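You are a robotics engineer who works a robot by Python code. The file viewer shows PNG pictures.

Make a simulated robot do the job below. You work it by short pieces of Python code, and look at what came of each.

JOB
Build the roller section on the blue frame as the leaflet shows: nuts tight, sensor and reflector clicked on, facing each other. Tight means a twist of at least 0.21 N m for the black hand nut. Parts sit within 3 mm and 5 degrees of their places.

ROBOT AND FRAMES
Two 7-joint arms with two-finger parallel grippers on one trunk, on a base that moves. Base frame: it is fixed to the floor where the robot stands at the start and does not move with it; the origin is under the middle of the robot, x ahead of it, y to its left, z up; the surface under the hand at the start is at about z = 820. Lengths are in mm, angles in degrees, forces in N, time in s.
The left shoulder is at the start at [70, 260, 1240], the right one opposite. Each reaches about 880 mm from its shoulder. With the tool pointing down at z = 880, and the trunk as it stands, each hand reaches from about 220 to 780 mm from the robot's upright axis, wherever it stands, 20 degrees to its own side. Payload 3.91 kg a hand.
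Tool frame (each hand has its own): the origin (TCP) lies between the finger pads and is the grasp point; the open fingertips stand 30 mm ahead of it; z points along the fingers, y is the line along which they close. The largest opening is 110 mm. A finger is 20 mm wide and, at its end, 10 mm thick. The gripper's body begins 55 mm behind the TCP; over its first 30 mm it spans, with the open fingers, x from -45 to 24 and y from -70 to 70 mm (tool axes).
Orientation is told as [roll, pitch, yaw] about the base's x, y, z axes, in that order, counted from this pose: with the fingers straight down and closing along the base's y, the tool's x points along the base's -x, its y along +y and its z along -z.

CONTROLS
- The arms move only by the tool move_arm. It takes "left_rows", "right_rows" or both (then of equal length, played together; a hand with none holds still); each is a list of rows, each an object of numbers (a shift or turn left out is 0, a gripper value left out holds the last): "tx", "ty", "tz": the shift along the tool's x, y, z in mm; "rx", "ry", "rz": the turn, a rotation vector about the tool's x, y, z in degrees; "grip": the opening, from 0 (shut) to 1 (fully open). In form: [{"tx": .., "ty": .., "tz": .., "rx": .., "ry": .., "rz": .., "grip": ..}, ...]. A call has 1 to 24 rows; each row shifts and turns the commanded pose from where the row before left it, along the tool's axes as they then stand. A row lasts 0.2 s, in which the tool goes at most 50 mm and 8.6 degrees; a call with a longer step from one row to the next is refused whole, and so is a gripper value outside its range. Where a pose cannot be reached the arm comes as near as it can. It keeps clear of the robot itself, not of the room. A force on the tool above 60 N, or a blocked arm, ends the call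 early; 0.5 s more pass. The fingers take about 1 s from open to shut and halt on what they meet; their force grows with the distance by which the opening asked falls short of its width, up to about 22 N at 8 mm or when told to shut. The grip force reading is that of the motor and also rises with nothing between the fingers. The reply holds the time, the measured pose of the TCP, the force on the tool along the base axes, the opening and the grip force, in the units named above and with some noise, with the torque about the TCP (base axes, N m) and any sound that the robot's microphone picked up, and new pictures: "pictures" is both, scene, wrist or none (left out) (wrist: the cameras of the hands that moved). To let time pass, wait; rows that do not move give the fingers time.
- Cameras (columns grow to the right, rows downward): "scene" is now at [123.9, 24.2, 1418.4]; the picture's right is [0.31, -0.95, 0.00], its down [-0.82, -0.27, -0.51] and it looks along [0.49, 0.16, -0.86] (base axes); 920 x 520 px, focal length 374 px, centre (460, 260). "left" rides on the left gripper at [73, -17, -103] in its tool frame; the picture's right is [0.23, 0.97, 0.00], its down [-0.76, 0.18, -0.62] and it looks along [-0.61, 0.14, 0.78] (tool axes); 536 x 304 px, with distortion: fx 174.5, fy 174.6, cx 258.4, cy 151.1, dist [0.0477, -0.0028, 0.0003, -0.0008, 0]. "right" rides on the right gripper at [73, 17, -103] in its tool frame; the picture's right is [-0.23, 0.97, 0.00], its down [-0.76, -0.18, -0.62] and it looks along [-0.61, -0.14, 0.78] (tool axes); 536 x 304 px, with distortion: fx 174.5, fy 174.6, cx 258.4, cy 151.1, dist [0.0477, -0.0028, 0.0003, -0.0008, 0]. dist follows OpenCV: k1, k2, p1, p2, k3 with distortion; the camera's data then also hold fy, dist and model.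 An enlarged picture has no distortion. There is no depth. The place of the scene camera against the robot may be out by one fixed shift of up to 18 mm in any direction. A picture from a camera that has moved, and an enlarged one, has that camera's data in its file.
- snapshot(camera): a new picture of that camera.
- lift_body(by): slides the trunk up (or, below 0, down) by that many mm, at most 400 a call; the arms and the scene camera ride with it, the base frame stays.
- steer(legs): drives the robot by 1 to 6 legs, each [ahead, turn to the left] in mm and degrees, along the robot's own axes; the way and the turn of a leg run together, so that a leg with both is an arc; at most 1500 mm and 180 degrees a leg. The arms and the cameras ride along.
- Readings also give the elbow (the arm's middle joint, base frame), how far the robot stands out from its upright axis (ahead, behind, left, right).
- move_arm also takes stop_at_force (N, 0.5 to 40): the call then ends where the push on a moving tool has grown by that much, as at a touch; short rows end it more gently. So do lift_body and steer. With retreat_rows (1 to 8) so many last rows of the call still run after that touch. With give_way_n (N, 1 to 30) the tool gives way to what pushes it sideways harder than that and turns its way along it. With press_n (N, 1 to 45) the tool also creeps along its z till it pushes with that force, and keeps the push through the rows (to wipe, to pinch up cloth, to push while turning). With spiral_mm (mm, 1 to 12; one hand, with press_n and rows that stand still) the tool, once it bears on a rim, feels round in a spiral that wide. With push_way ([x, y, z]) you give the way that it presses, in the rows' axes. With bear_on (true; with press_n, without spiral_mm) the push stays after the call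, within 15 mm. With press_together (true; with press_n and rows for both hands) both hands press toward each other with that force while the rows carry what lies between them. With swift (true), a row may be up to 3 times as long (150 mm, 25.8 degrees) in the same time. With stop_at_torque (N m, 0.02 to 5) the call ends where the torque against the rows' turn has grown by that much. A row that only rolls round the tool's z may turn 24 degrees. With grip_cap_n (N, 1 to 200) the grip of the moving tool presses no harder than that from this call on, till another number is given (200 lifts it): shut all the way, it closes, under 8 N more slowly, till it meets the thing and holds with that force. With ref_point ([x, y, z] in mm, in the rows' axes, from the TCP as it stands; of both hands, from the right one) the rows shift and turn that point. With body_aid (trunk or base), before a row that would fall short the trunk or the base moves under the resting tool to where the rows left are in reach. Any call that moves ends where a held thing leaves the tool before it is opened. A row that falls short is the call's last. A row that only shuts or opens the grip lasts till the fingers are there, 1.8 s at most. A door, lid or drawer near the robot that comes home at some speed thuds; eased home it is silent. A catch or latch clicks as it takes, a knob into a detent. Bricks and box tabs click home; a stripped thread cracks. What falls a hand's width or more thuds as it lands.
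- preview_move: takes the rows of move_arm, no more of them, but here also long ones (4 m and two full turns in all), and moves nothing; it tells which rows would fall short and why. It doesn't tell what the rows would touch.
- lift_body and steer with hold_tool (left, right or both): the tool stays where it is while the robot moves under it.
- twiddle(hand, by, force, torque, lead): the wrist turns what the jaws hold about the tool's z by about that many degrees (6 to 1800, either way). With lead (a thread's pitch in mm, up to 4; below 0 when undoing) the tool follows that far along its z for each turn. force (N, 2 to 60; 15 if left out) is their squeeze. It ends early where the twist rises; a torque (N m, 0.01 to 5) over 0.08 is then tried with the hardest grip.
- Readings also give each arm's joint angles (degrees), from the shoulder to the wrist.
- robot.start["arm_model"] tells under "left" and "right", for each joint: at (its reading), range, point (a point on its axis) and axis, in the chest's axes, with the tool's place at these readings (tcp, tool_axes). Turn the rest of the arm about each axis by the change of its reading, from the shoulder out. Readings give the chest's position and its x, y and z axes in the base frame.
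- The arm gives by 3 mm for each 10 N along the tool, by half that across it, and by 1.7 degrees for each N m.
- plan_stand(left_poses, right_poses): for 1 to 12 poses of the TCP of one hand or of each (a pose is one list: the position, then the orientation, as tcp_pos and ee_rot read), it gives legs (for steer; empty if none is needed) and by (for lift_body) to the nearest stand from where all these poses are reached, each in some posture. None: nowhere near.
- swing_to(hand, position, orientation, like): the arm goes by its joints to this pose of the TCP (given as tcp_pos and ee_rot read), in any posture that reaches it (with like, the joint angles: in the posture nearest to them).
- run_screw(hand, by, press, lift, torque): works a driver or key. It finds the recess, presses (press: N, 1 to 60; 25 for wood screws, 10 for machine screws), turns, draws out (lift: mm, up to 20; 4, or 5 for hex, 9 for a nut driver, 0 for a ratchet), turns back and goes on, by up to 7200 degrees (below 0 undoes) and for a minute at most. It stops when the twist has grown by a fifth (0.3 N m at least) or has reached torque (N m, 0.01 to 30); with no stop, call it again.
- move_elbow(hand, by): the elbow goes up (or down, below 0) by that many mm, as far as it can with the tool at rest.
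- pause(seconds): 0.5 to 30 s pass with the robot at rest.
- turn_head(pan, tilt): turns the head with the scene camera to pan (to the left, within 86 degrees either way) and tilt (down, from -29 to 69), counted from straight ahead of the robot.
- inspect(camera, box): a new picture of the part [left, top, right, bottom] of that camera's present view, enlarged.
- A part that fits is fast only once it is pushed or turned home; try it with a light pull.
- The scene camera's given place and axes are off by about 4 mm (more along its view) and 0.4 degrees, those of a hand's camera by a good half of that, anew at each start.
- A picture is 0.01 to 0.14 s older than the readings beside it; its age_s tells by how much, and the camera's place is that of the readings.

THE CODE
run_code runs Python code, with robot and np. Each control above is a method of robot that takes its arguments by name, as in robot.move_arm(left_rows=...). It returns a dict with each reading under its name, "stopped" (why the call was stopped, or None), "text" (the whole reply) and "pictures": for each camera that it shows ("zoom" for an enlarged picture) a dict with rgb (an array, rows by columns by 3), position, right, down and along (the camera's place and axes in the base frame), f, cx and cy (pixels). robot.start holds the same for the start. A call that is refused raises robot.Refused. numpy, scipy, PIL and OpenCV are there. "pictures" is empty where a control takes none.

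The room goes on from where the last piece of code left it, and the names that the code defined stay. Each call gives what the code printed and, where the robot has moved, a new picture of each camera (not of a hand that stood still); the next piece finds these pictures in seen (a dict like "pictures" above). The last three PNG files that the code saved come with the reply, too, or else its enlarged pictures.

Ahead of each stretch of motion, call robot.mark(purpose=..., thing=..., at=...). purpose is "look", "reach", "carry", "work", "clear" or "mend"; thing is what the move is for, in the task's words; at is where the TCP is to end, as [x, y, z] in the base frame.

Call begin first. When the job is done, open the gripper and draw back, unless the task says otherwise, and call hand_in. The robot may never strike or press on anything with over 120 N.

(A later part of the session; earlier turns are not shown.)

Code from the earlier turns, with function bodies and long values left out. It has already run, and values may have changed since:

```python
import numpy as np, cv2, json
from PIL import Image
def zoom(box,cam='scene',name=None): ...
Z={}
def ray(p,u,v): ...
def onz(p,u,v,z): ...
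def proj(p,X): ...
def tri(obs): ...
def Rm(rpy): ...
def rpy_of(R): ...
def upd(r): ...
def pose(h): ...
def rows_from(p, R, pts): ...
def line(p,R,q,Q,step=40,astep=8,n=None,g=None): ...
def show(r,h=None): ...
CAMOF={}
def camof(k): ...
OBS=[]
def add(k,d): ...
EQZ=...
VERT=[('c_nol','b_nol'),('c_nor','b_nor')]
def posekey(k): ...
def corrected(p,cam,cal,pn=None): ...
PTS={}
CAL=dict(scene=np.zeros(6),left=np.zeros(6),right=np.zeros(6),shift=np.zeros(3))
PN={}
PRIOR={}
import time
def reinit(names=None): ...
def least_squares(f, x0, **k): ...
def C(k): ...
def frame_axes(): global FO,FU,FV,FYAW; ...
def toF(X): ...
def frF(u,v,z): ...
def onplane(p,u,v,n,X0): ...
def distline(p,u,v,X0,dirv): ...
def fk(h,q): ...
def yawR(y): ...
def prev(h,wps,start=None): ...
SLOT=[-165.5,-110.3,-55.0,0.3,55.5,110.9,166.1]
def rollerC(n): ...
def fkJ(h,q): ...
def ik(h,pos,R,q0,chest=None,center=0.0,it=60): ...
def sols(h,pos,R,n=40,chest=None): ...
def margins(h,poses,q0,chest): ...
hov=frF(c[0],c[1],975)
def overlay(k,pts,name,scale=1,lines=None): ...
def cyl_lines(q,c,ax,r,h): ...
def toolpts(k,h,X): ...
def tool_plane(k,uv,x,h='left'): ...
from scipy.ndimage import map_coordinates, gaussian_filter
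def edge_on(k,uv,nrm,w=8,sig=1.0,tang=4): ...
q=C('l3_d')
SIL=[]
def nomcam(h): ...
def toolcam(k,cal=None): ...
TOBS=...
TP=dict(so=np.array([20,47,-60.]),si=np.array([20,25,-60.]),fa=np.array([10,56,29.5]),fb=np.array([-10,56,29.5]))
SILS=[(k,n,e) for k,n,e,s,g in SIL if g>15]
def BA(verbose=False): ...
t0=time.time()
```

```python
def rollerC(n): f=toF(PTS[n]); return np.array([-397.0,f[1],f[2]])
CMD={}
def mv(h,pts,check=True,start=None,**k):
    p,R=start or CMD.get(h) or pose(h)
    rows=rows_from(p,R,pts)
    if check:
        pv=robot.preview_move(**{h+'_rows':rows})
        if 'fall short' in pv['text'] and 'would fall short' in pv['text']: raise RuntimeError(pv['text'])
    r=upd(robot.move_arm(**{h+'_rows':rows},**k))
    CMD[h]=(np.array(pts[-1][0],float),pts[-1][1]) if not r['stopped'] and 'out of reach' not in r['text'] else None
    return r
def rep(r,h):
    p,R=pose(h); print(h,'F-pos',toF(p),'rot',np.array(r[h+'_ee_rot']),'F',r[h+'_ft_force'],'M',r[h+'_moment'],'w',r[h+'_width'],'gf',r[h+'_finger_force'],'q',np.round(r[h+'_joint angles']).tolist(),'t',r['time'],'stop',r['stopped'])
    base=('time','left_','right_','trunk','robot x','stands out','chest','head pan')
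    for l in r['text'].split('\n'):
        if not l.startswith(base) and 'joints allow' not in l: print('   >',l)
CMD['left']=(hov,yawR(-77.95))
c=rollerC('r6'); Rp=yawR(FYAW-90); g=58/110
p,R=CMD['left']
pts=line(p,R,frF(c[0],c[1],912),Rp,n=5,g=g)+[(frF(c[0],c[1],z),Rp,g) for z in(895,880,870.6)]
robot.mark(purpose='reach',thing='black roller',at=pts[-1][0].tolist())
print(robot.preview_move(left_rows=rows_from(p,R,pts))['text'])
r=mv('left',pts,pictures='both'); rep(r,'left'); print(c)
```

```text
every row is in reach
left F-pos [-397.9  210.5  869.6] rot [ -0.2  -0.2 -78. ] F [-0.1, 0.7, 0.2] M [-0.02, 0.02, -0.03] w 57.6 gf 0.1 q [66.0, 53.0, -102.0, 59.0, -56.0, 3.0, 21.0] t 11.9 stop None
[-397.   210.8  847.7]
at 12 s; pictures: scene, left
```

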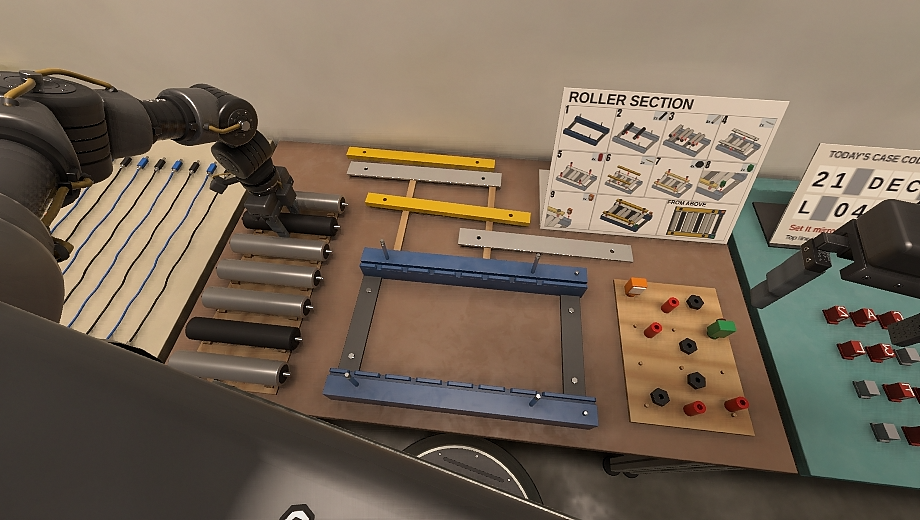

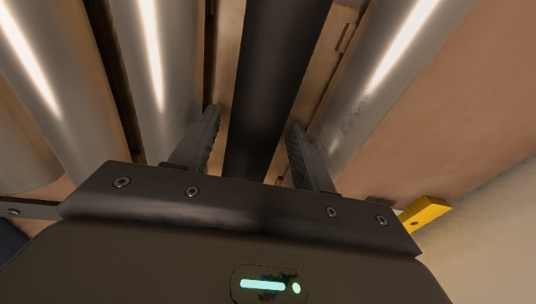

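```python
def path(wps,rad=50,vmax=45,wmax=8.2,first=0.45,last=0.35,g=None,nmax=24):
    # wps: list of [x,y,z,yaw] (base) or with 6 entries [x,y,z,yaw,roll,pitch]
    W=np.array([list(w)+[0]*(6-len(w)) for w in wps],float)
    sc=np.array([1,1,1]+[vmax/wmax]*3)
    rads=rad if np.iterable(rad) else [rad]*(len(W)-2)
    D=[W[0]]
    for i in range(1,len(W)-1):
        a,b,c=W[i-1],W[i],W[i+1]
        la=np.linalg.norm((a-b)*sc); lc=np.linalg.norm((c-b)*sc)
        fa=min(rads[i-1]/la,1 if i==1 else 0.5); fc=min(rads[i-1]/lc,1 if i==len(W)-2 else 0.5)
        p0=b+(a-b)*fa; p2=b+(c-b)*fc
        D+=[(1-t)**2*p0+2*t*(1-t)*b+t*t*p2 for t in np.linspace(0,1,21)]
    D.append(W[-1]); D=np.array(D); d=np.diff(D,axis=0)
    s=np.concatenate([[0],np.cumsum(np.maximum(np.linalg.norm(d[:,:3],axis=1)/vmax,np.linalg.norm(d[:,3:],axis=1)/wmax)+1e-9)])
    for n in range(1,60):
        w=np.ones(n); w[0]=min(w[0],first); w[-1]=min(w[-1],last)
        if n>3: w[1]=min(1,first*1.9); w[-2]=min(1,last*2.1)
        if w.sum()>=s[-1]: break
    if n>nmax: raise RuntimeError('too many rows %d'%n)
    ss=np.cumsum(w)/w.sum()*s[-1]
    O=np.stack([np.interp(ss,s,D[:,j]) for j in range(6)],1)
    return [(o[:3],Rm([o[4],o[5],o[3]]),g) for o in O]
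def W(u,v,z,yaw): return list(frF(u,v,z))+[FYAW+yaw]
def grip(h,g,**k):
    p,R=CMD.get(h) or pose(h)
    return mv(h,[(p,R,g)],check=False,**k)
robot.mark(purpose='reach',thing='black roller',at=CMD['left'][0].tolist())
r=grip('left',0); rep(r,'left')
pts=path([W(c[0],c[1],870.6,-90),W(c[0],c[1],975,-90),W(-330,170,1008,-108),W(SLOT[4],0,1008,-180),W(SLOT[4],0,912,-180)],rad=[55,60,60])
print(len(pts)); 
robot.mark(purpose='carry',thing='black roller',at=pts[-1][0].tolist())
r=mv('left',pts,pictures='both'); rep(r,'left')
```

```text
left F-pos [-397.9  210.5  869.6] rot [  0.2  -0.2 -77.9] F [0.9, 0.7, 0.8] M [0.06, 0.07, 0.04] w 42.8 gf 21.9 q [66.0, 53.0, -101.0, 60.0, -56.0, 2.0, 21.0] t 12.9 stop None
17
left F-pos [ 55.6   1.1 912. ] rot [  -0.1   -0.1 -167.9] F [0.1, 0.1, -3.4] M [0.0, -0.01, 0.05] w 42.8 gf 22.1 q [78.0, 6.0, -118.0, 105.0, -65.0, -18.0, 20.0] t 16.8 stop None
at 17 s; pictures: scene, left
```

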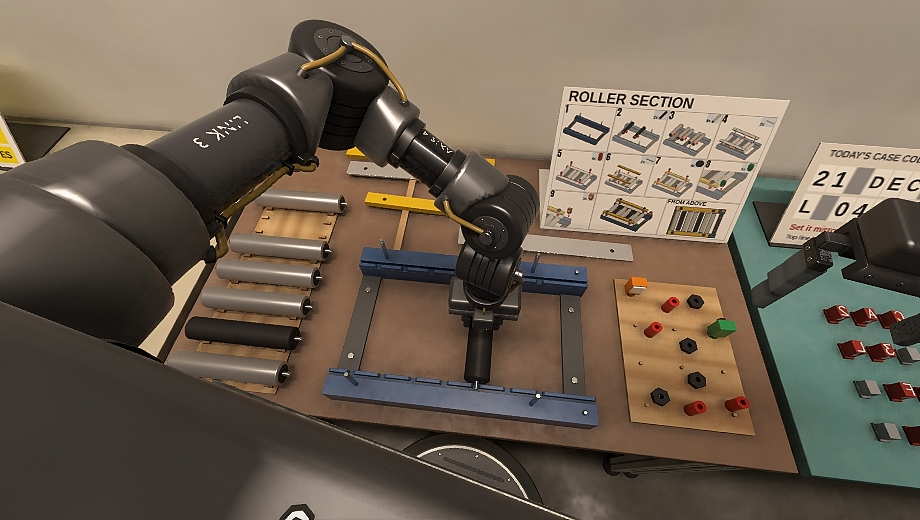

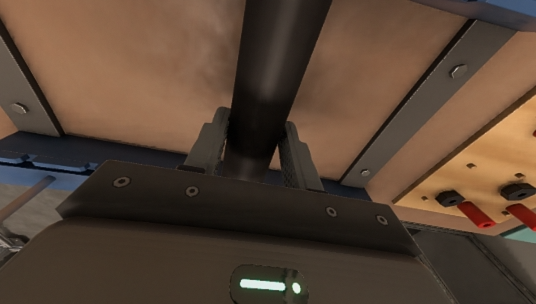

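```python
def predict(k,names=None):
    q=C(k); H,Wd=Z[k]['rgb'].shape[:2]
    for n,X in PTS.items():
        if (X-q['position'])@q['along']<10: continue
        u,v=proj(q,X)[0]
        if 0<u<Wd and 0<v<H: print(k,n,round(u,1),round(v,1))
Z['s4']=zoom([415,340,568,427])
Z['l4_a']=zoom([330,55,480,190],'left');Z['l4_b']=zoom([0,85,90,175],'left')
predict('l4_a');predict('l4_b');predict('s4')
p,R=pose('left'); print('tip pred',proj(C('s4'),[p+R@[-116,0,22],p+R@[-101,0,22]]))
```

```text
l4_a bolt_fr 380.4 45.1
l4_a bolt_nr 187.8 267.4
l4_a pg2 410.4 252.2
l4_a pg3 505.2 271.6
l4_b b_nol 217.8 240.1
l4_b bolt_nl 141.8 87.0
l4_b c_nil 27.8 263.8
s4 st_nr 739.2 333.9
tip pred [[367.6 280.7]
 [372.3 226.3]]
at 17 s; pictures: 106_zoom.png, 107_zoom.png, 108_zoom.png
```

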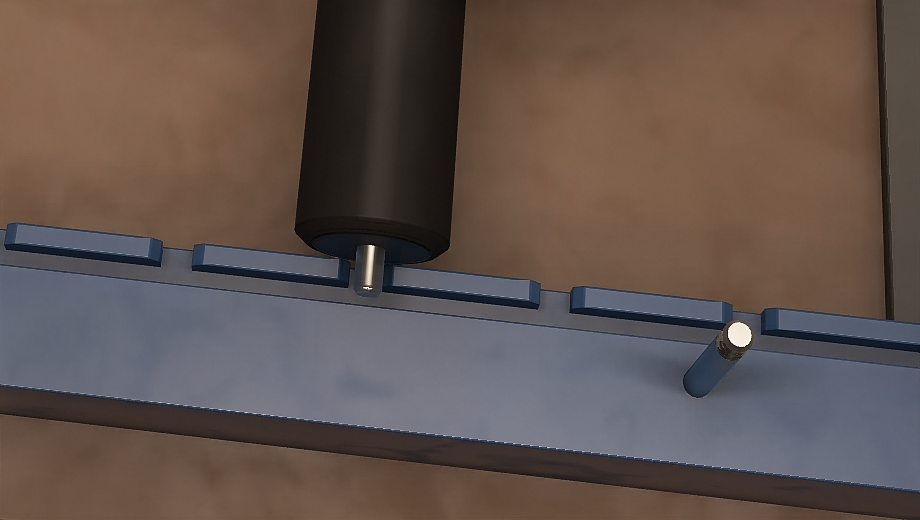

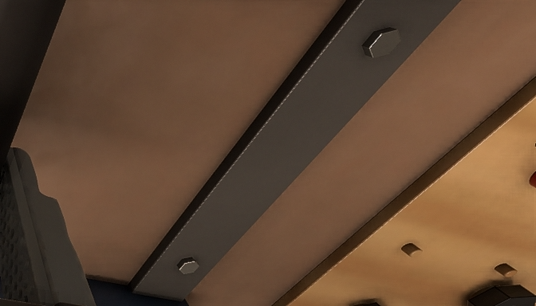

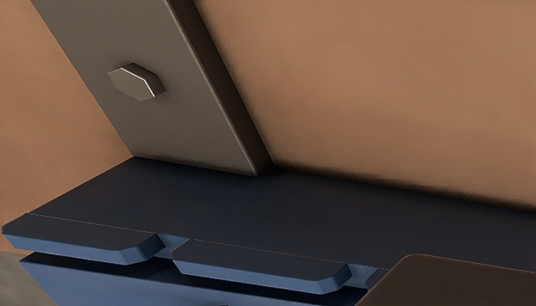

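```python
add('l4_a',dict(bolt_fr=(384,44),bolt_nr=(189,267)))
add('l4_b',dict(bolt_nl=(131,84)))
add('s4',dict(st_nr=(739.5,334)))
BA(True)
p,R=pose('left'); print('tcp',toF(p))
for z in(888,890,892): print(z,'tip',toF(onz(C('s4'),366,290,z)),'face edge L,R',toF(onz(C('s4'),309,238,z)),toF(onz(C('s4'),438,250,z)))
zt=PTS['c_nol'][2]
print('wall',toF(onz(C('s4'),360,306,zt)),'teeth',toF(onz(C('s4'),336,259,zt)),toF(onz(C('s4'),396,265,zt)))
Z['r4']=zoom([330,0,536,120],'right')
```

```text
res r_d g1_d [0.2 3.9]
cost 47.4 n 177 rr 21.88
{'scene': [0.24, 0.0, 3.35, 0.03, -0.26, -0.19], 'left': [2.64, -0.61, 0.37, 0.08, 0.12, -0.31], 'right': [2.27, -3.44, -0.5, 0.15, 0.08, 0.12], 'shift': [7.37, -0.31, -13.03]}
FO [372.6 121.5   0. ] 12.170982375468647 sd [0.6 0.6 1.2] ztop 870.4418580280663 820.7944229465843
left [ 411.9  341.4 1297.7] [-0.28, 0.2, 0.14, 0.01, 0.02, -0.02]
left [ 412.5  343.  1297.6] [0.02, -0.14, -0.12, 0.03, 0.06, -0.01]
left [ 453.3  100.  1015.2] [-0.38, -0.4, -0.88, -0.04, -0.0, 0.06]
left [ 466.8  620.9 1077.7] [0.93, -0.09, 0.19, -0.03, -0.0, -0.02]
right [ 300.6 -247.2 1199.1] [0.02, 0.31, 0.77, -0.03, -0.08, 0.06]
right [ 305.1  -72.8 1215.2] [-0.35, 0.12, 0.03, 0.03, 0.02, -0.01]
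scene [ 123.8   25.1 1419. ] [0.03, 0.02, -0.05, 0.0, 0.0, 0.0]
scene [ 124.2   23.3 1549.5] [0.01, 0.03, -0.0, 0.0, -0.0, 0.0]
scene [ 124.6   24.1 1548.3] [-0.02, -0.05, 0.02, -0.0, -0.0, 0.0]
{'so': array([ 23.8,  45.6, -65.1]), 'si': array([ 23.8,  25. , -65.1]), 'fa': array([ 9.8, 55.9, 29.3]), 'fb': array([-9.8, 55.9, 29.3])}
tcp [ 55.6   0.6 912. ]
888 tip [  55.1 -116.9  888. ] face edge L,R [  37.9 -104.5  888. ] [  74.3 -103.8  888. ]
890 tip [  55.1 -117.3  890. ] face edge L,R [  37.9 -104.9  890. ] [  74.2 -104.3  890. ]
892 tip [  55.  -117.7  892. ] face edge L,R [  37.9 -105.4  892. ] [  74.2 -104.7  892. ]
wall [  54.  -117.7  870.4] teeth [  46.  -105.4  870.4] [  63.4 -105.2  870.4]
at 17 s; pictures: 109_zoom.png
```

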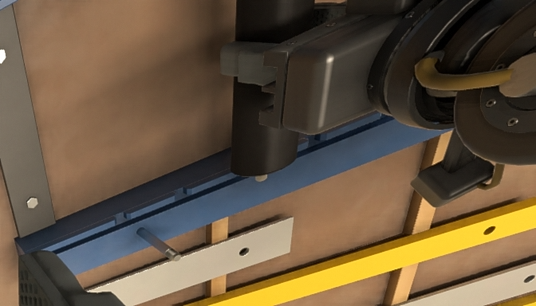

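```python
Z['r4b']=zoom([385,45,475,97],'right')
q=C('r4b'); print(proj(q,[frF(55.5,114,890),frF(55.5,117,890),frF(55.5,101,890),frF(111,105.5,861),frF(150.2,128.4,937.4)]))
L=[np.array([frF(55.5+21.9*np.cos(a),v,890+21.9*np.sin(a)) for a in np.linspace(0,2*np.pi,60)]) for v in(99,)]+[np.array([frF(55.5+3.5*np.cos(a),v,890+3.5*np.sin(a)) for a in np.linspace(0,2*np.pi,60)]) for v in(114,)]
L+=[np.array([frF(-100,117.6,870.4),frF(200,117.6,870.4)]),np.array([frF(-100,150.3,870.4),frF(200,150.3,870.4)])]
overlay('r4b',{},'o1.png',2,L)
```

```text
[[222.4 157.2]
 [221.9 164.3]
 [224.8 125.6]
 [ 29.7 178. ]
 [ 31.4 333.6]]
at 17 s; pictures: o1.png
```

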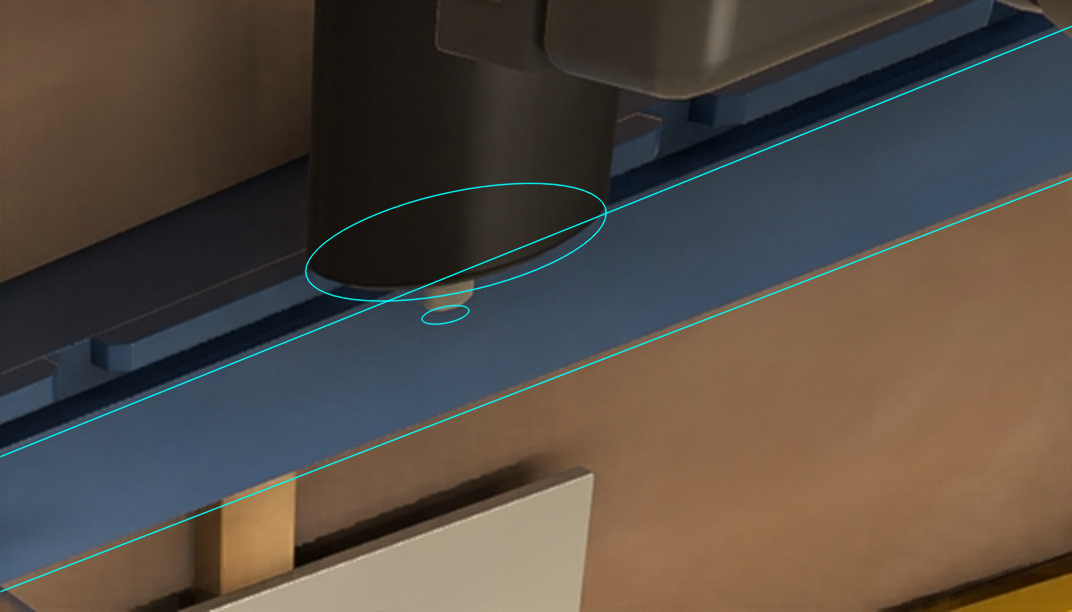

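```python
Rs=yawR(FYAW-180)
p,R=CMD['left']; f=toF(p); print(f)
pts=[(frF(f[0],f[1]+dv,z),Rs,None) for dv,z in[(1.5,907),(2.6,902),(2.6,897),(2.6,893),(2.6,890),(2.6,887.5),(2.6,885.5),(2.6,884)]]
robot.mark(purpose='carry',thing='black roller',at=frF(f[0],f[1]+2.6,887).tolist())
r=mv('left',pts,stop_at_force=5,pictures='both'); rep(r,'left')
Z['s5']=zoom([415,340,568,427]); Z['r5']=zoom([385,35,475,87],'right')
```

```text
[ 55.5  -0.5 912. ]
left F-pos [ 57.1   2.4 887.1] rot [  -0.1   -0.2 -167.9] F [0.0, 0.4, -3.1] M [0.01, 0.0, -0.04] w 42.8 gf 21.7 q [76.0, 6.0, -119.0, 101.0, -63.0, -19.0, 16.0] t 19.1 stop stopped in row 8 (left hand): the force on the tool changed by as much as was asked; the commanded pose now lies on the row's line, as far along as the tool got
   > stopped in row 8 (left hand): the force on the tool changed by as much as was asked; the commanded pose now lies on the row's line, as far along as the tool got
at 19 s; pictures: scene, left, 113_zoom.png, 114_zoom.png
```

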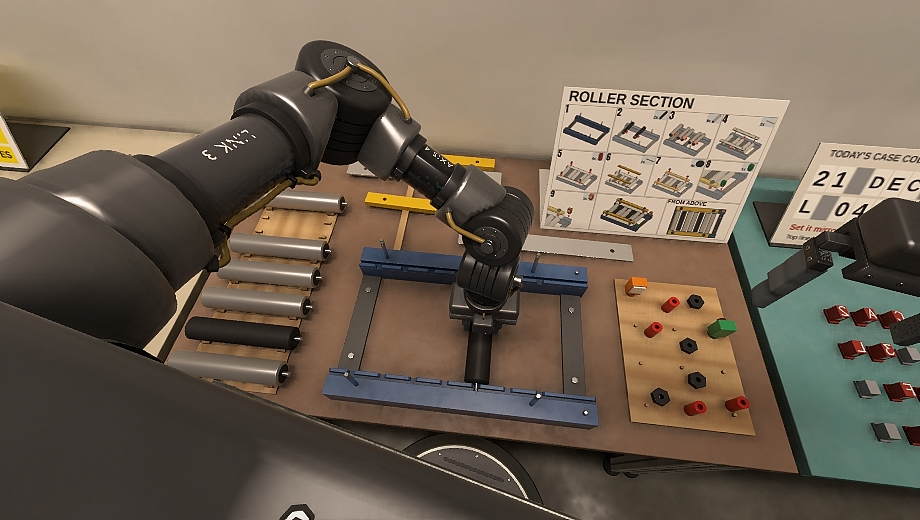

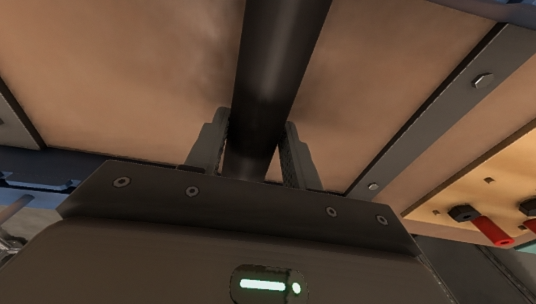

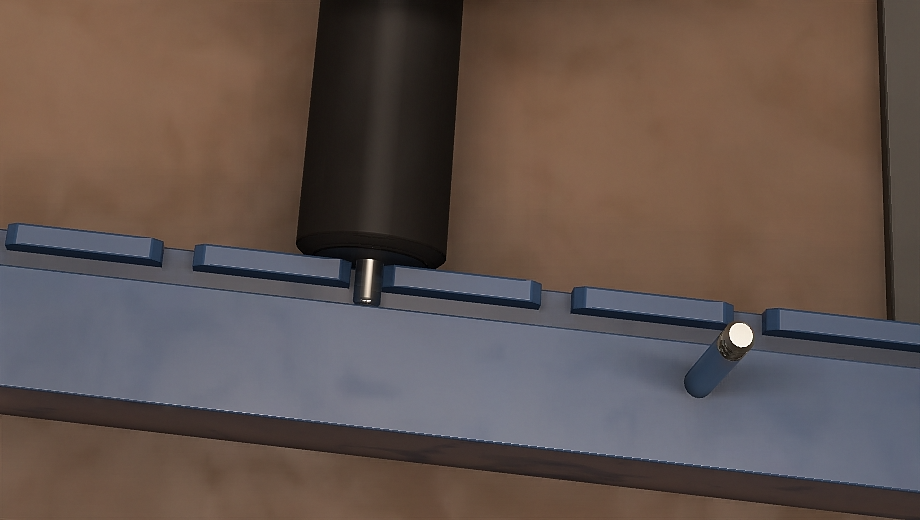

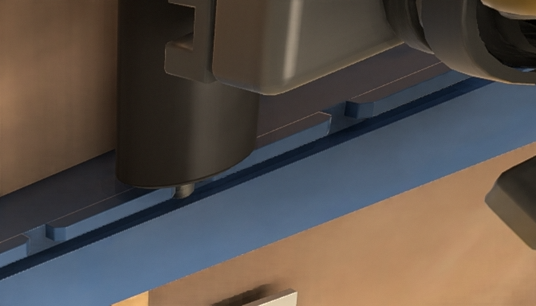

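```python
def mv(h,pts,check=True,start=None,**k):
    p,R=start or CMD.get(h) or pose(h)
    rows=rows_from(p,R,pts)
    if check:
        pv=robot.preview_move(**{h+'_rows':rows})
        if 'would fall short' in pv['text']: raise RuntimeError(pv['text'])
    r=upd(robot.move_arm(**{h+'_rows':rows},**k))
    if not r['stopped'] and 'out of reach' not in r['text']: CMD[h]=(np.array(pts[-1][0],float),pts[-1][1])
    elif r['stopped'] and "lies on the row's line" in r['stopped']:
        i=int(r['stopped'].split('row ')[1].split(' ')[0])-1
        a=np.array(pts[i-1][0] if i>0 else p,float); b=np.array(pts[i][0],float); m=pose(h)[0]
        d=(b-a)/max(np.linalg.norm(b-a),1e-9); CMD[h]=(a+d*((m-a)@d),pts[i][1])
    else: CMD[h]=None
    return r
def camtcp(h):
    s=robot.snapshot(camera=h)['pictures'][h]; n=nomcam(h)
    A=np.stack([s['right'],s['down'],s['along']],1); B=np.stack([n['right'],n['down'],n['along']],1)
    R=A@B.T; U,_,Vt=np.linalg.svd(R); R=U@Vt
    return s['position']-R@n['position'],R
_rep=rep
def rep(r,h):
    _rep(r,h); p,R=camtcp(h)
    print('    cmd',None if not CMD.get(h) else toF(CMD[h][0]),'camTCP',toF(p),np.round(rpy_of(R),2).tolist())
SLOT=[(i-3)*55.05 for i in range(7)]
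CMD['left']=(frF(55.5,2.1,887.1),Rs); rep(r,'left')
def rollerC(n): f=toF(PTS[n]); return np.array([-395.5,f[1],f[2]])
def cur(h): 
    p,R=CMD[h]; e=rpy_of(R); return list(p)+[e[2]]
def wrapto(w,ref): w=list(w); w[3]=ref+((w[3]-ref+180)%360-180); return w
def release_and_reach(n,gopen=58,via=None):
    c=rollerC(n); w0=wrapto(cur('left'),FYAW-180); f=toF(w0[:3])
    robot.mark(purpose='clear',thing='roller',at=list(frF(f[0],f[1],935)))
    r=grip('left',gopen/110); print('open',r['left_width'],r['left_ft_force'])
    pts=path([w0,W(f[0],f[1],945,-180)]+(via or [])+[W(c[0],c[1],945,-90),W(c[0],c[1],870.6,-90)],rad=40,first=0.3,last=0.25)
    pts=[(p,R,58/110 if (p[2]>922 or i>5) else None) for i,(p,R,_) in enumerate(pts)]
    robot.mark(purpose='reach',thing='roller',at=pts[-1][0].tolist())
    r=mv('left',pts,pictures='both'); rep(r,'left'); return r
r=release_and_reach('r2')
```

```text
left F-pos [ 57.1   2.4 887.1] rot [  -0.1   -0.2 -167.9] F [0.0, 0.4, -3.1] M [0.01, 0.0, -0.04] w 42.8 gf 21.7 q [76.0, 6.0, -119.0, 101.0, -63.0, -19.0, 16.0] t 19.1 stop stopped in row 8 (left hand): the force on the tool changed by as much as was asked; the commanded pose now lies on the row's line, as far along as the tool got
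   > stopped in row 8 (left hand): the force on the tool changed by as much as was asked; the commanded pose now lies on the row's line, as far along as the tool got
    cmd [ 55.5   2.1 887.1] camTCP [ 54.1   2.4 887.8] [-0.05, -0.19, -167.89]
open 57.6 [1.2, 0.4, -0.3]
left F-pos [-396.4  -52.2  870.4] rot [  0.1   0.  -77.7] F [-1.0, 0.6, 0.0] M [0.02, 0.04, -0.02] w 57.6 gf 0.1 q [64.0, 80.0, -122.0, 115.0, -36.0, -25.0, 35.0] t 23.4 stop None
    cmd [-395.5  -53.5  870.6] camTCP [-396.   -54.   871.8] [-0.05, -0.16, -77.73]
at 23 s; pictures: scene, left
```

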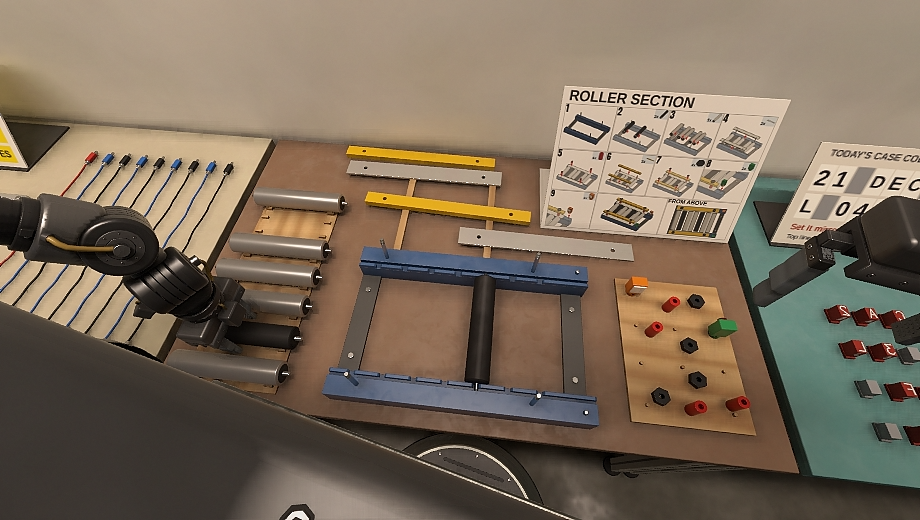

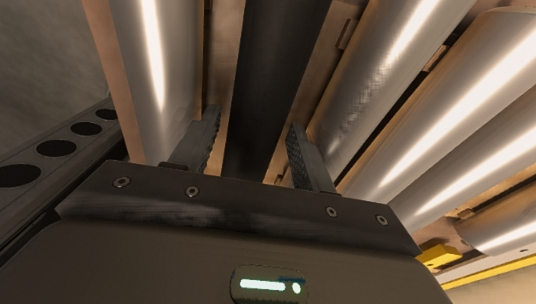

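```python
def carry_roller(n,s,wps=None,v=0.0,rad=None):
    c=rollerC(n)
    robot.mark(purpose='reach',thing='roller',at=CMD['left'][0].tolist())
    w=[W(c[0],c[1],870.6,-90)]+(wps or [W(c[0],c[1],975,-90),W(c[0]+66,c[1]*0.8,1005,-108)])+[W(SLOT[s],v,1005,-180),W(SLOT[s],v,912,-180)]
    pts=path(w,rad=rad or [55]+[60]*(len(w)-3))
    pv=robot.preview_move(left_rows=rows_from(*CMD['left'],pts))['text']
    if 'would fall' in pv: raise RuntimeError(pv)
    r=grip('left',0); print('grip',r['left_width'],r['left_ft_force'],r['left_moment'])
    robot.mark(purpose='carry',thing='roller',at=pts[-1][0].tolist())
    r=mv('left',pts,check=False,pictures='both'); rep(r,'left'); return r
NZ=[10]
def zat(X,cam='scene',half=None,key=None):
    s=robot.snapshot(camera=cam)['pictures'][cam]; u,v=proj(corrected(s,cam,CAL),X)[0]
    H,Wd=s['rgb'].shape[:2]; hw=half or Wd/12; hh=hw*H/Wd
    u=min(max(u,hw),Wd-hw); v=min(max(v,hh),H-hh)
    NZ[0]+=1; key=key or '%s%d'%(cam[0],NZ[0]); CAMOF[key]=cam
    Z[key]=zoom([int(round(u-hw)),int(round(v-hh)),int(round(u+hw)),int(round(v+hh))],cam); return key
def circ(c,a,b,r): return np.array([np.array(c)+r*(np.cos(t)*np.array(a)+np.sin(t)*np.array(b)) for t in np.linspace(0,2*np.pi,48)])
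EZ=np.array([0,0,1.])
def check_roller(s,z=890):
    k=zat(frF(SLOT[s],-110,z))
    L=[circ(frF(SLOT[s],-114.7,z),FU,EZ,3.5),circ(frF(SLOT[s],-99,z),FU,EZ,21.9),np.array([frF(SLOT[s]-60,-117.6,870.4),frF(SLOT[s]+60,-117.6,870.4)])]
    L+=[np.array([frF(SLOT[s]+d,-105.3,870.4),frF(SLOT[s]+d,-110.5,870.4)]) for d in(-7.5,7.5)]
    u,v=proj(C(k),frF(SLOT[s],-110,z))[0].astype(int)
    overlay(k,{},'o1.png',2,L); im=Image.open('o1.png').crop((2*u-400,2*v-250,2*u+400,2*v+250)); im.save('o1.png')
    print('px per mm (2x)',2*(proj(C(k),frF(SLOT[s],-114,z))-proj(C(k),frF(SLOT[s],-115,z))))
    return k
c=rollerC('r2')
r=carry_roller('r2',1,wps=[W(c[0],c[1],950,-90),W(-340,0,1000,-108)],rad=[30,60,60])
k=check_roller(1)
```

```text
grip 43.1 [-0.4, 0.0, -0.5] [-0.06, -0.03, -0.1]
left F-pos [-110.7    0.2  912.8] rot [  -0.2   -0.1 -167.8] F [-0.5, 0.1, -2.9] M [-0.02, -0.05, 0.02] w 43.1 gf 21.9 q [76.0, 33.0, -118.0, 121.0, -64.0, -28.0, 7.0] t 28.3 stop None
    cmd [-110.1    0.   912. ] camTCP [-109.8    0.7  913.3] [-0.03, -0.02, -167.55]
px per mm (2x) [[ 1.5 -7.1]]
at 28 s; pictures: scene, left, o1.png
```

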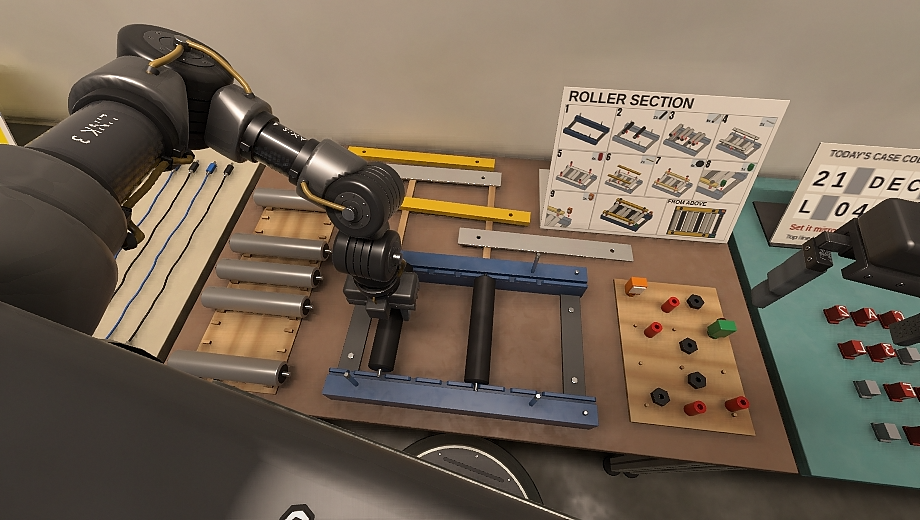

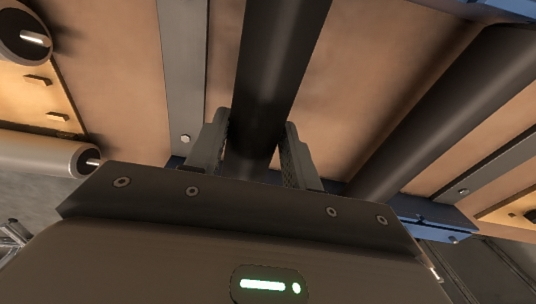

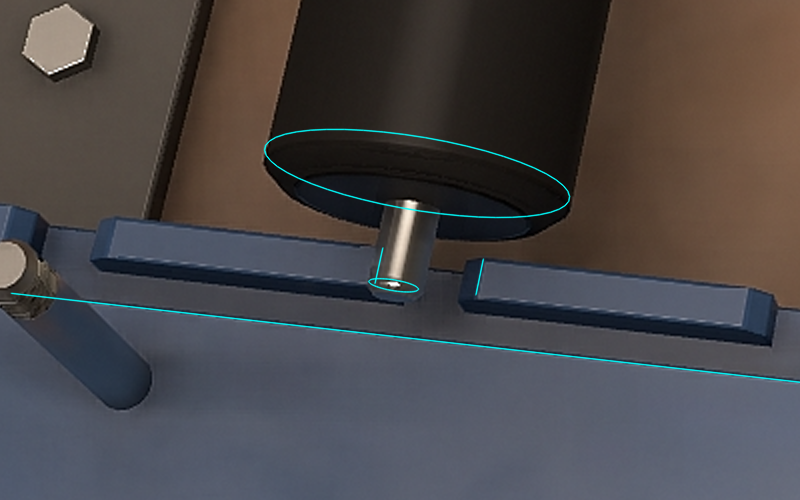

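```python
def seat_roller(s,du=0,dv=0):
    f=toF(CMD['left'][0]); Rs=yawR(FYAW-180)
    pts=[(frF(f[0]+du*a,f[1]+dv*a,z),Rs,None) for a,z in[(0.6,907),(1,902),(1,897),(1,893),(1,890),(1,887.5),(1,885.5),(1,884)]]
    robot.mark(purpose='carry',thing='roller',at=frF(f[0]+du,f[1]+dv,887).tolist())
    r=mv('left',pts,stop_at_force=5,check=False); rep(r,'left')
    z=(pose('left')[0][2]+camtcp('left')[0][2])/2
    if r['stopped']: CMD['left'][0][2]=z
    return z
z=seat_roller(1,0,1.3)
if z<889.5: r=release_and_reach('r7')
```

```text
left F-pos [-110.     1.7  886.8] rot [  -0.1   -0.2 -167.8] F [-0.4, -0.8, -1.8] M [-0.02, 0.09, -0.05] w 43.1 gf 22.2 q [72.0, 33.0, -118.0, 117.0, -62.0, -30.0, 3.0] t 30.6 stop stopped in row 8 (left hand): the force on the tool changed by as much as was asked; the commanded pose now lies on the row's line, as far along as the tool got
   > stopped in row 8 (left hand): the force on the tool changed by as much as was asked; the commanded pose now lies on the row's line, as far along as the tool got
    cmd [-110.1    1.3  886.8] camTCP [-111.6    2.4  888.3] [-0.04, -0.16, -167.62]
open 57.9 [0.4, -0.2, 0.0]
left F-pos [-395.4  277.   869. ] rot [  0.   -0.1 -77.8] F [0.7, -0.5, 0.7] M [0.0, 0.01, 0.01] w 57.9 gf 0.1 q [68.0, 35.0, -117.0, 25.0, -54.0, 25.0, 14.0] t 34.8 stop None
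    cmd [-395.5  276.6  870.6] camTCP [-395.8  277.1  871. ] [-0.05, -0.09, -77.78]
at 35 s; pictures: scene, left
```

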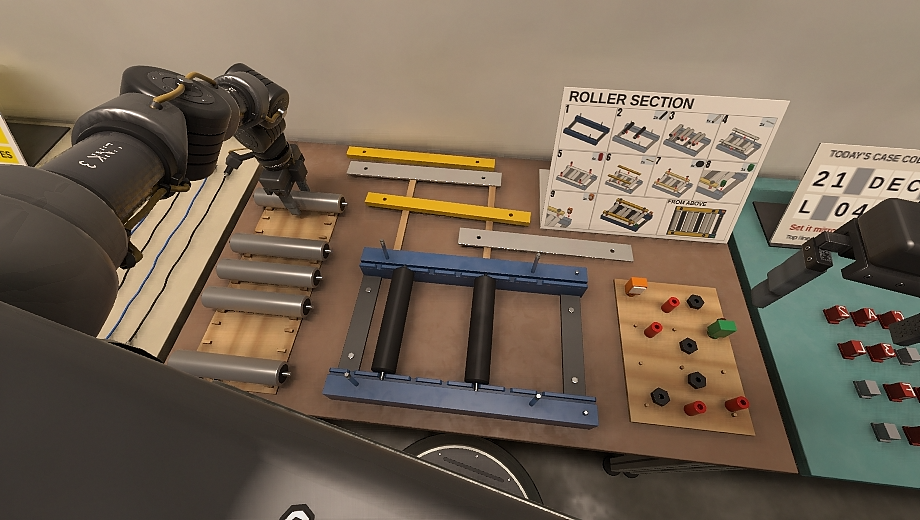

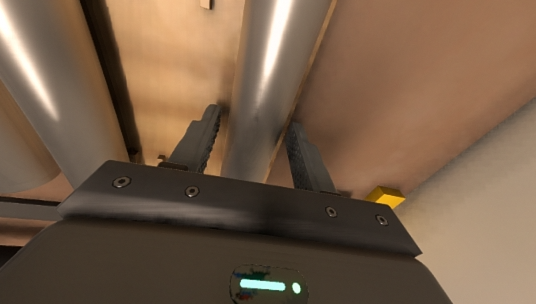

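```python
r=carry_roller('r7',6,v=1.3)
k=check_roller(6)
```

```text
grip 42.9 [-0.1, -0.5, 0.7] [-0.06, -0.01, -0.04]
left F-pos [164.    1.8 912.4] rot [   0.3   -0.1 -167.8] F [0.3, 0.1, -3.5] M [0.02, 0.0, -0.01] w 42.9 gf 22.3 q [78.0, -10.0, -117.0, 86.0, -64.0, -10.0, 18.0] t 40.6 stop None
    cmd [165.1   1.3 912. ] camTCP [162.8   0.1 910.9] [0.34, -0.11, -167.83]
px per mm (2x) [[-0.  -7.5]]
at 41 s; pictures: scene, left, o1.png
```

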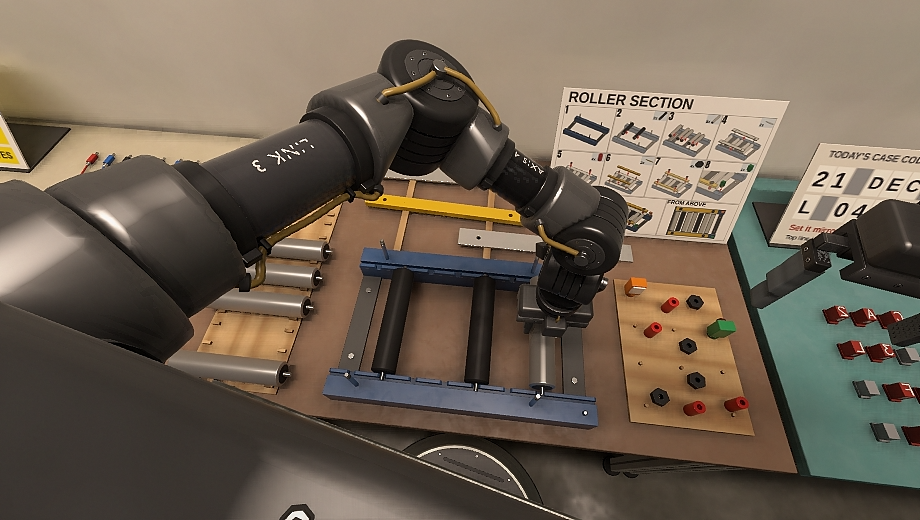

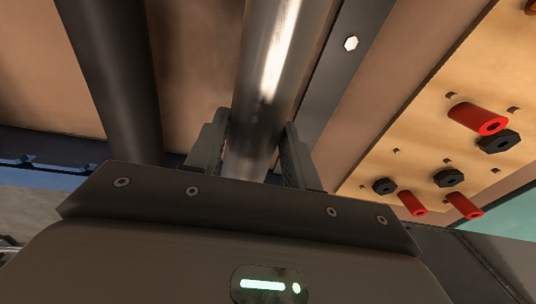

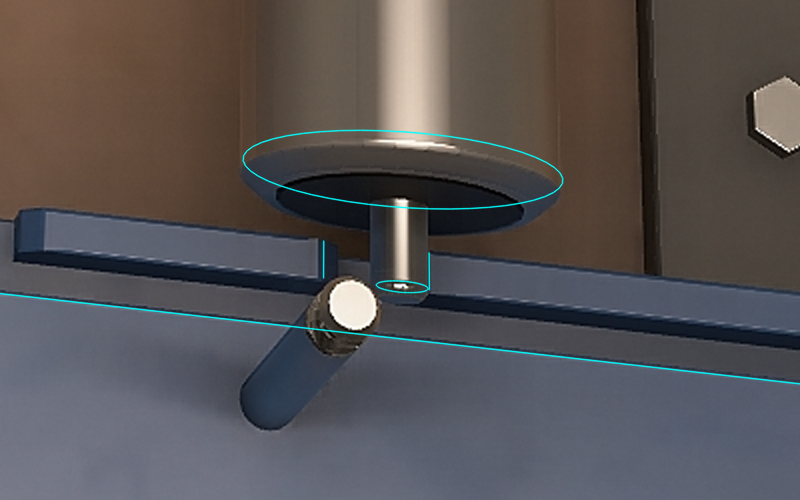

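```python
z=seat_roller(6,0.4,1.0)
if z<889.5: r=release_and_reach('r5',via=[W(-190,10,945,-125)])
```

```text
left F-pos [164.9   3.8 886.8] rot [   0.2   -0.1 -167.8] F [-0.2, 0.8, -2.9] M [0.03, -0.08, -0.04] w 42.9 gf 22.3 q [76.0, -10.0, -119.0, 81.0, -62.0, -10.0, 15.0] t 42.8 stop stopped in row 8 (left hand): the force on the tool changed by as much as was asked; the commanded pose now lies on the row's line, as far along as the tool got
   > stopped in row 8 (left hand): the force on the tool changed by as much as was asked; the commanded pose now lies on the row's line, as far along as the tool got
    cmd [165.5   2.3 886.8] camTCP [165.4   1.7 886.4] [0.19, -0.17, -167.85]
open 58.0 [0.1, 0.9, 0.1]
left F-pos [-396.2  143.2  870.9] rot [  0.    0.1 -77.9] F [-0.1, 0.5, 0.6] M [-0.02, -0.01, 0.0] w 58.0 gf 0.1 q [73.0, 61.0, -118.0, 81.0, -46.0, -2.0, 33.0] t 47.9 stop None
    cmd [-395.5  144.6  870.6] camTCP [-397.   144.3  870. ] [0.05, -0.06, -77.9]
at 48 s; pictures: scene, left
```

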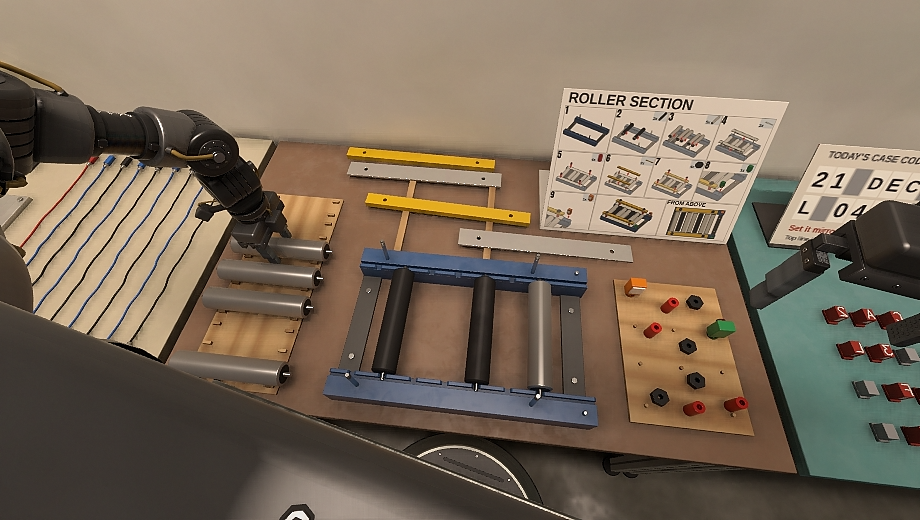

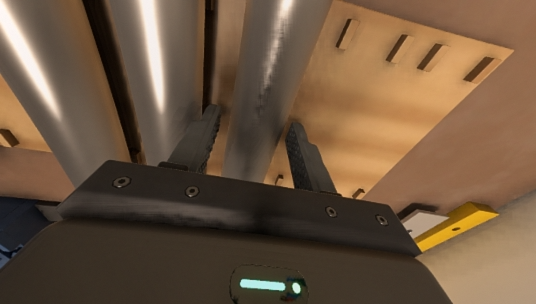

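```python
r=carry_roller('r5',5,v=2.0)
k=check_roller(5)
```

```text
grip 42.8 [-0.1, -0.2, 0.2] [0.06, 0.05, -0.05]
left F-pos [111.3   1.9 911.1] rot [   0.2   -0.1 -167.7] F [-0.3, 0.3, -3.2] M [0.01, -0.02, 0.0] w 42.8 gf 22.1 q [78.0, -2.0, -117.0, 96.0, -64.0, -14.0, 19.0] t 53.1 stop None
    cmd [110.1   2.  912. ] camTCP [109.5   1.6 912.3] [0.18, -0.11, -167.65]
px per mm (2x) [[ 0.3 -7.4]]
at 53 s; pictures: scene, left, o1.png
```

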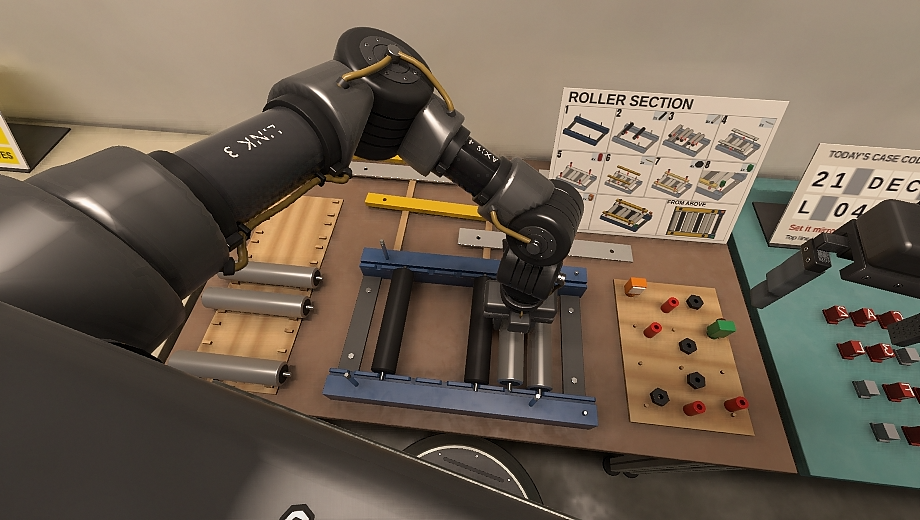

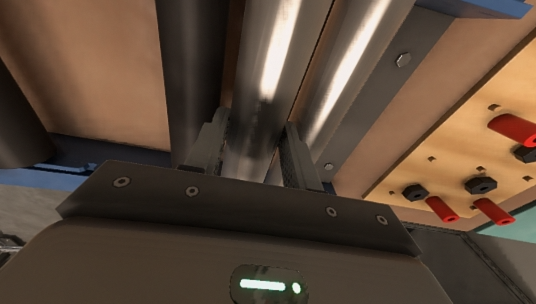

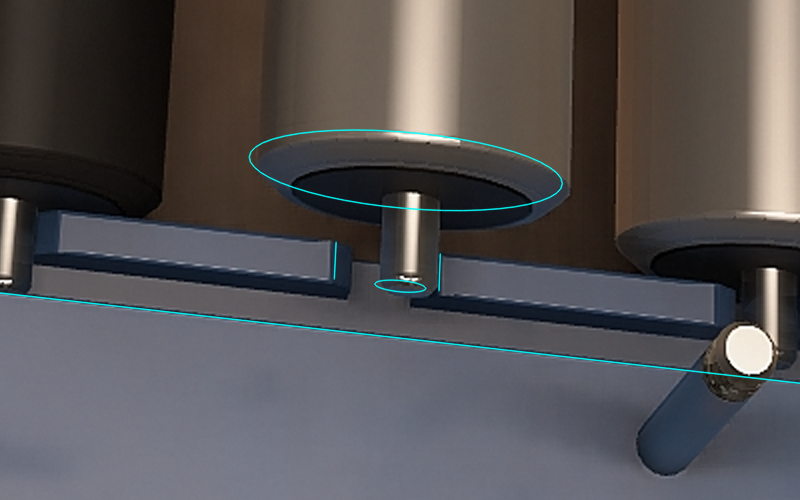

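```python
z=seat_roller(5,-0.8,0.0)
if z<889.5:
    f=toF(CMD['left'][0])
    robot.mark(purpose='clear',thing='roller',at=list(frF(f[0],f[1],935)))
    r=grip('left',46.2/110,pictures='wrist'); rep(r,'left')
```

```text
left F-pos [110.    3.  888.3] rot [   0.1   -0.1 -167.7] F [-0.9, -0.2, -2.2] M [-0.02, 0.06, -0.01] w 42.8 gf 22.4 q [76.0, -2.0, -119.0, 92.0, -62.0, -15.0, 16.0] t 55.3 stop stopped in row 8 (left hand): the force on the tool changed by as much as was asked; the commanded pose now lies on the row's line, as far along as the tool got
   > stopped in row 8 (left hand): the force on the tool changed by as much as was asked; the commanded pose now lies on the row's line, as far along as the tool got
    cmd [109.3   2.  888.3] camTCP [108.    2.1 889. ] [0.14, -0.08, -167.58]
left F-pos [109.9   2.9 888.3] rot [   0.2   -0.1 -167.7] F [0.8, -1.5, -0.1] M [-0.01, -0.01, 0.01] w 45.2 gf 0.2 q [76.0, -2.0, -119.0, 92.0, -62.0, -15.0, 16.0] t 55.9 stop None
    cmd [109.3   2.  888.7] camTCP [107.9   2.  889. ] [0.22, -0.08, -167.61]
at 56 s; pictures: scene, left
```

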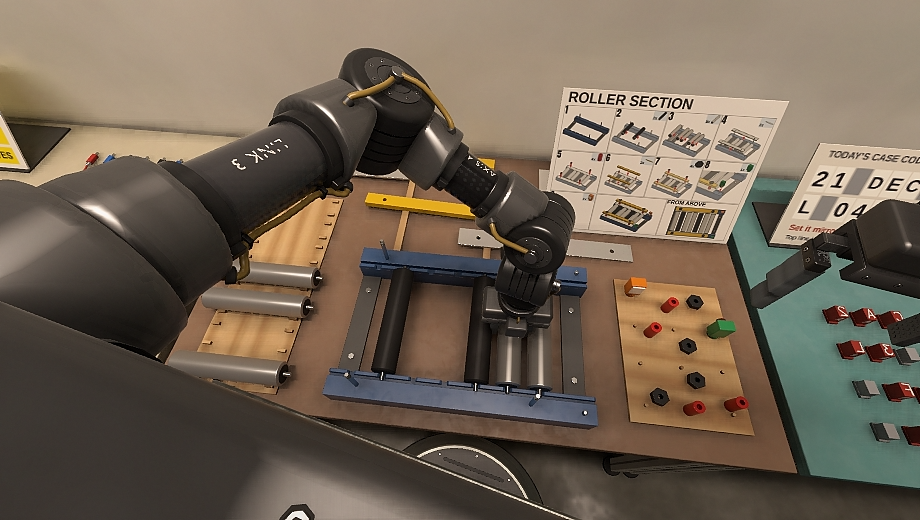

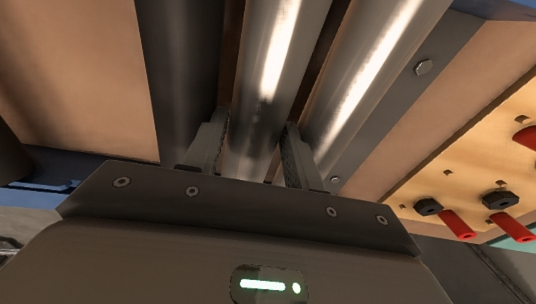

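```python
def reach_roller(n,via=None):
    c=rollerC(n); w0=wrapto(cur('left'),FYAW-180); f=toF(w0[:3])
    pts=path([w0,W(f[0],f[1],950,-180)]+(via or [])+[W(c[0],c[1],945,-90),W(c[0],c[1],870.6,-90)],rad=[33]+[60]*len(via or [])+[38],first=0.25,last=0.25)
    pts=[(p,R,58/110 if i>2 else None) for i,(p,R,_) in enumerate(pts)]
    robot.mark(purpose='reach',thing='grey roller',at=pts[-1][0].tolist())
    r=mv('left',pts,pictures='both'); rep(r,'left'); return r
r=reach_roller('r4',via=[W(-190,5,945,-125)])
k=zat(frF(110,-60,865),half=90)
```

```text
left F-pos [-395.5   77.7  868.5] rot [  0.1   0.2 -77.8] F [0.2, -0.2, -0.2] M [-0.01, 0.0, -0.01] w 57.9 gf 0.1 q [73.0, 68.0, -122.0, 94.0, -43.0, -10.0, 37.0] t 59.8 stop None
    cmd [-395.5   79.1  870.6] camTCP [-396.6   77.7  869.6] [0.02, 0.11, -77.61]
at 60 s; pictures: scene, left, 169_zoom.png
```

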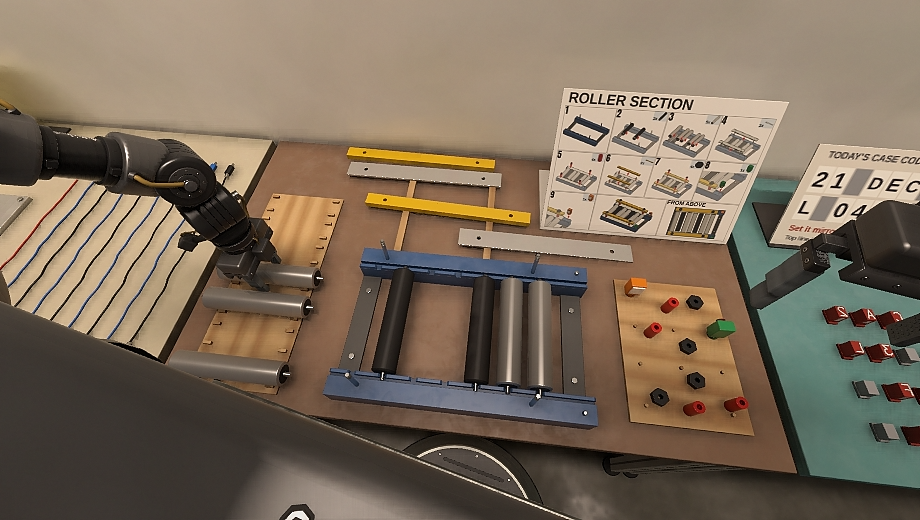

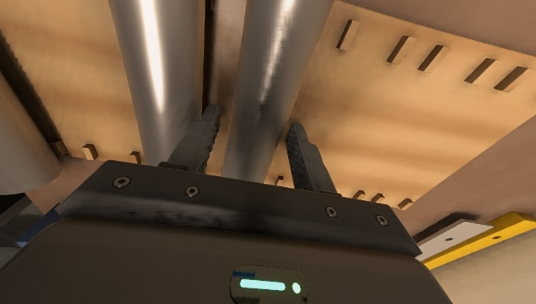

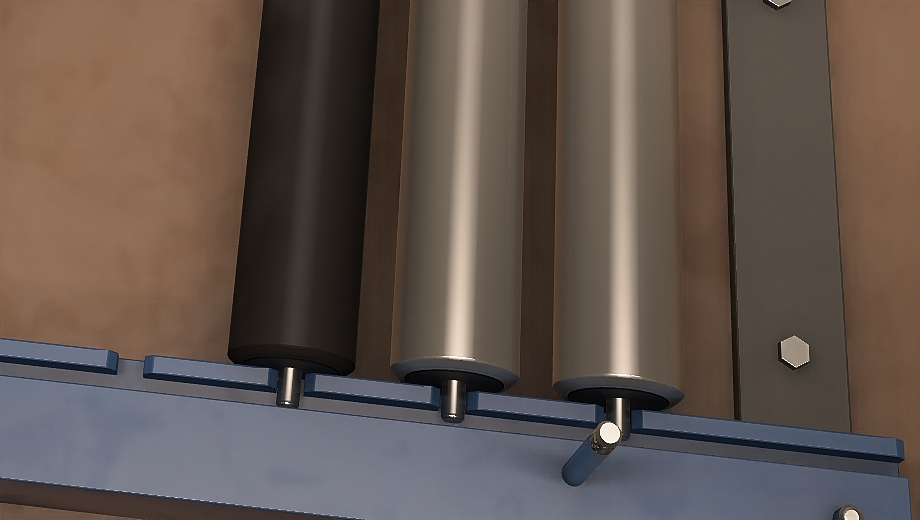

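```python
r=carry_roller('r4',3,v=2.0)
k=check_roller(3)
```

```text
grip 42.9 [-0.5, -0.3, -0.5] [0.1, 0.02, -0.02]
left F-pos [  0.1   2.1 911.9] rot [  -0.1   -0.1 -167.5] F [0.4, -0.1, -2.7] M [0.0, -0.01, 0.01] w 42.9 gf 21.7 q [77.0, 15.0, -116.0, 112.0, -66.0, -22.0, 18.0] t 65.0 stop None
    cmd [  0.   2. 912.] camTCP [  0.2   0.8 910.4] [-0.13, -0.07, -167.47]
px per mm (2x) [[ 0.9 -7.4]]
at 65 s; pictures: scene, left, o1.png
```

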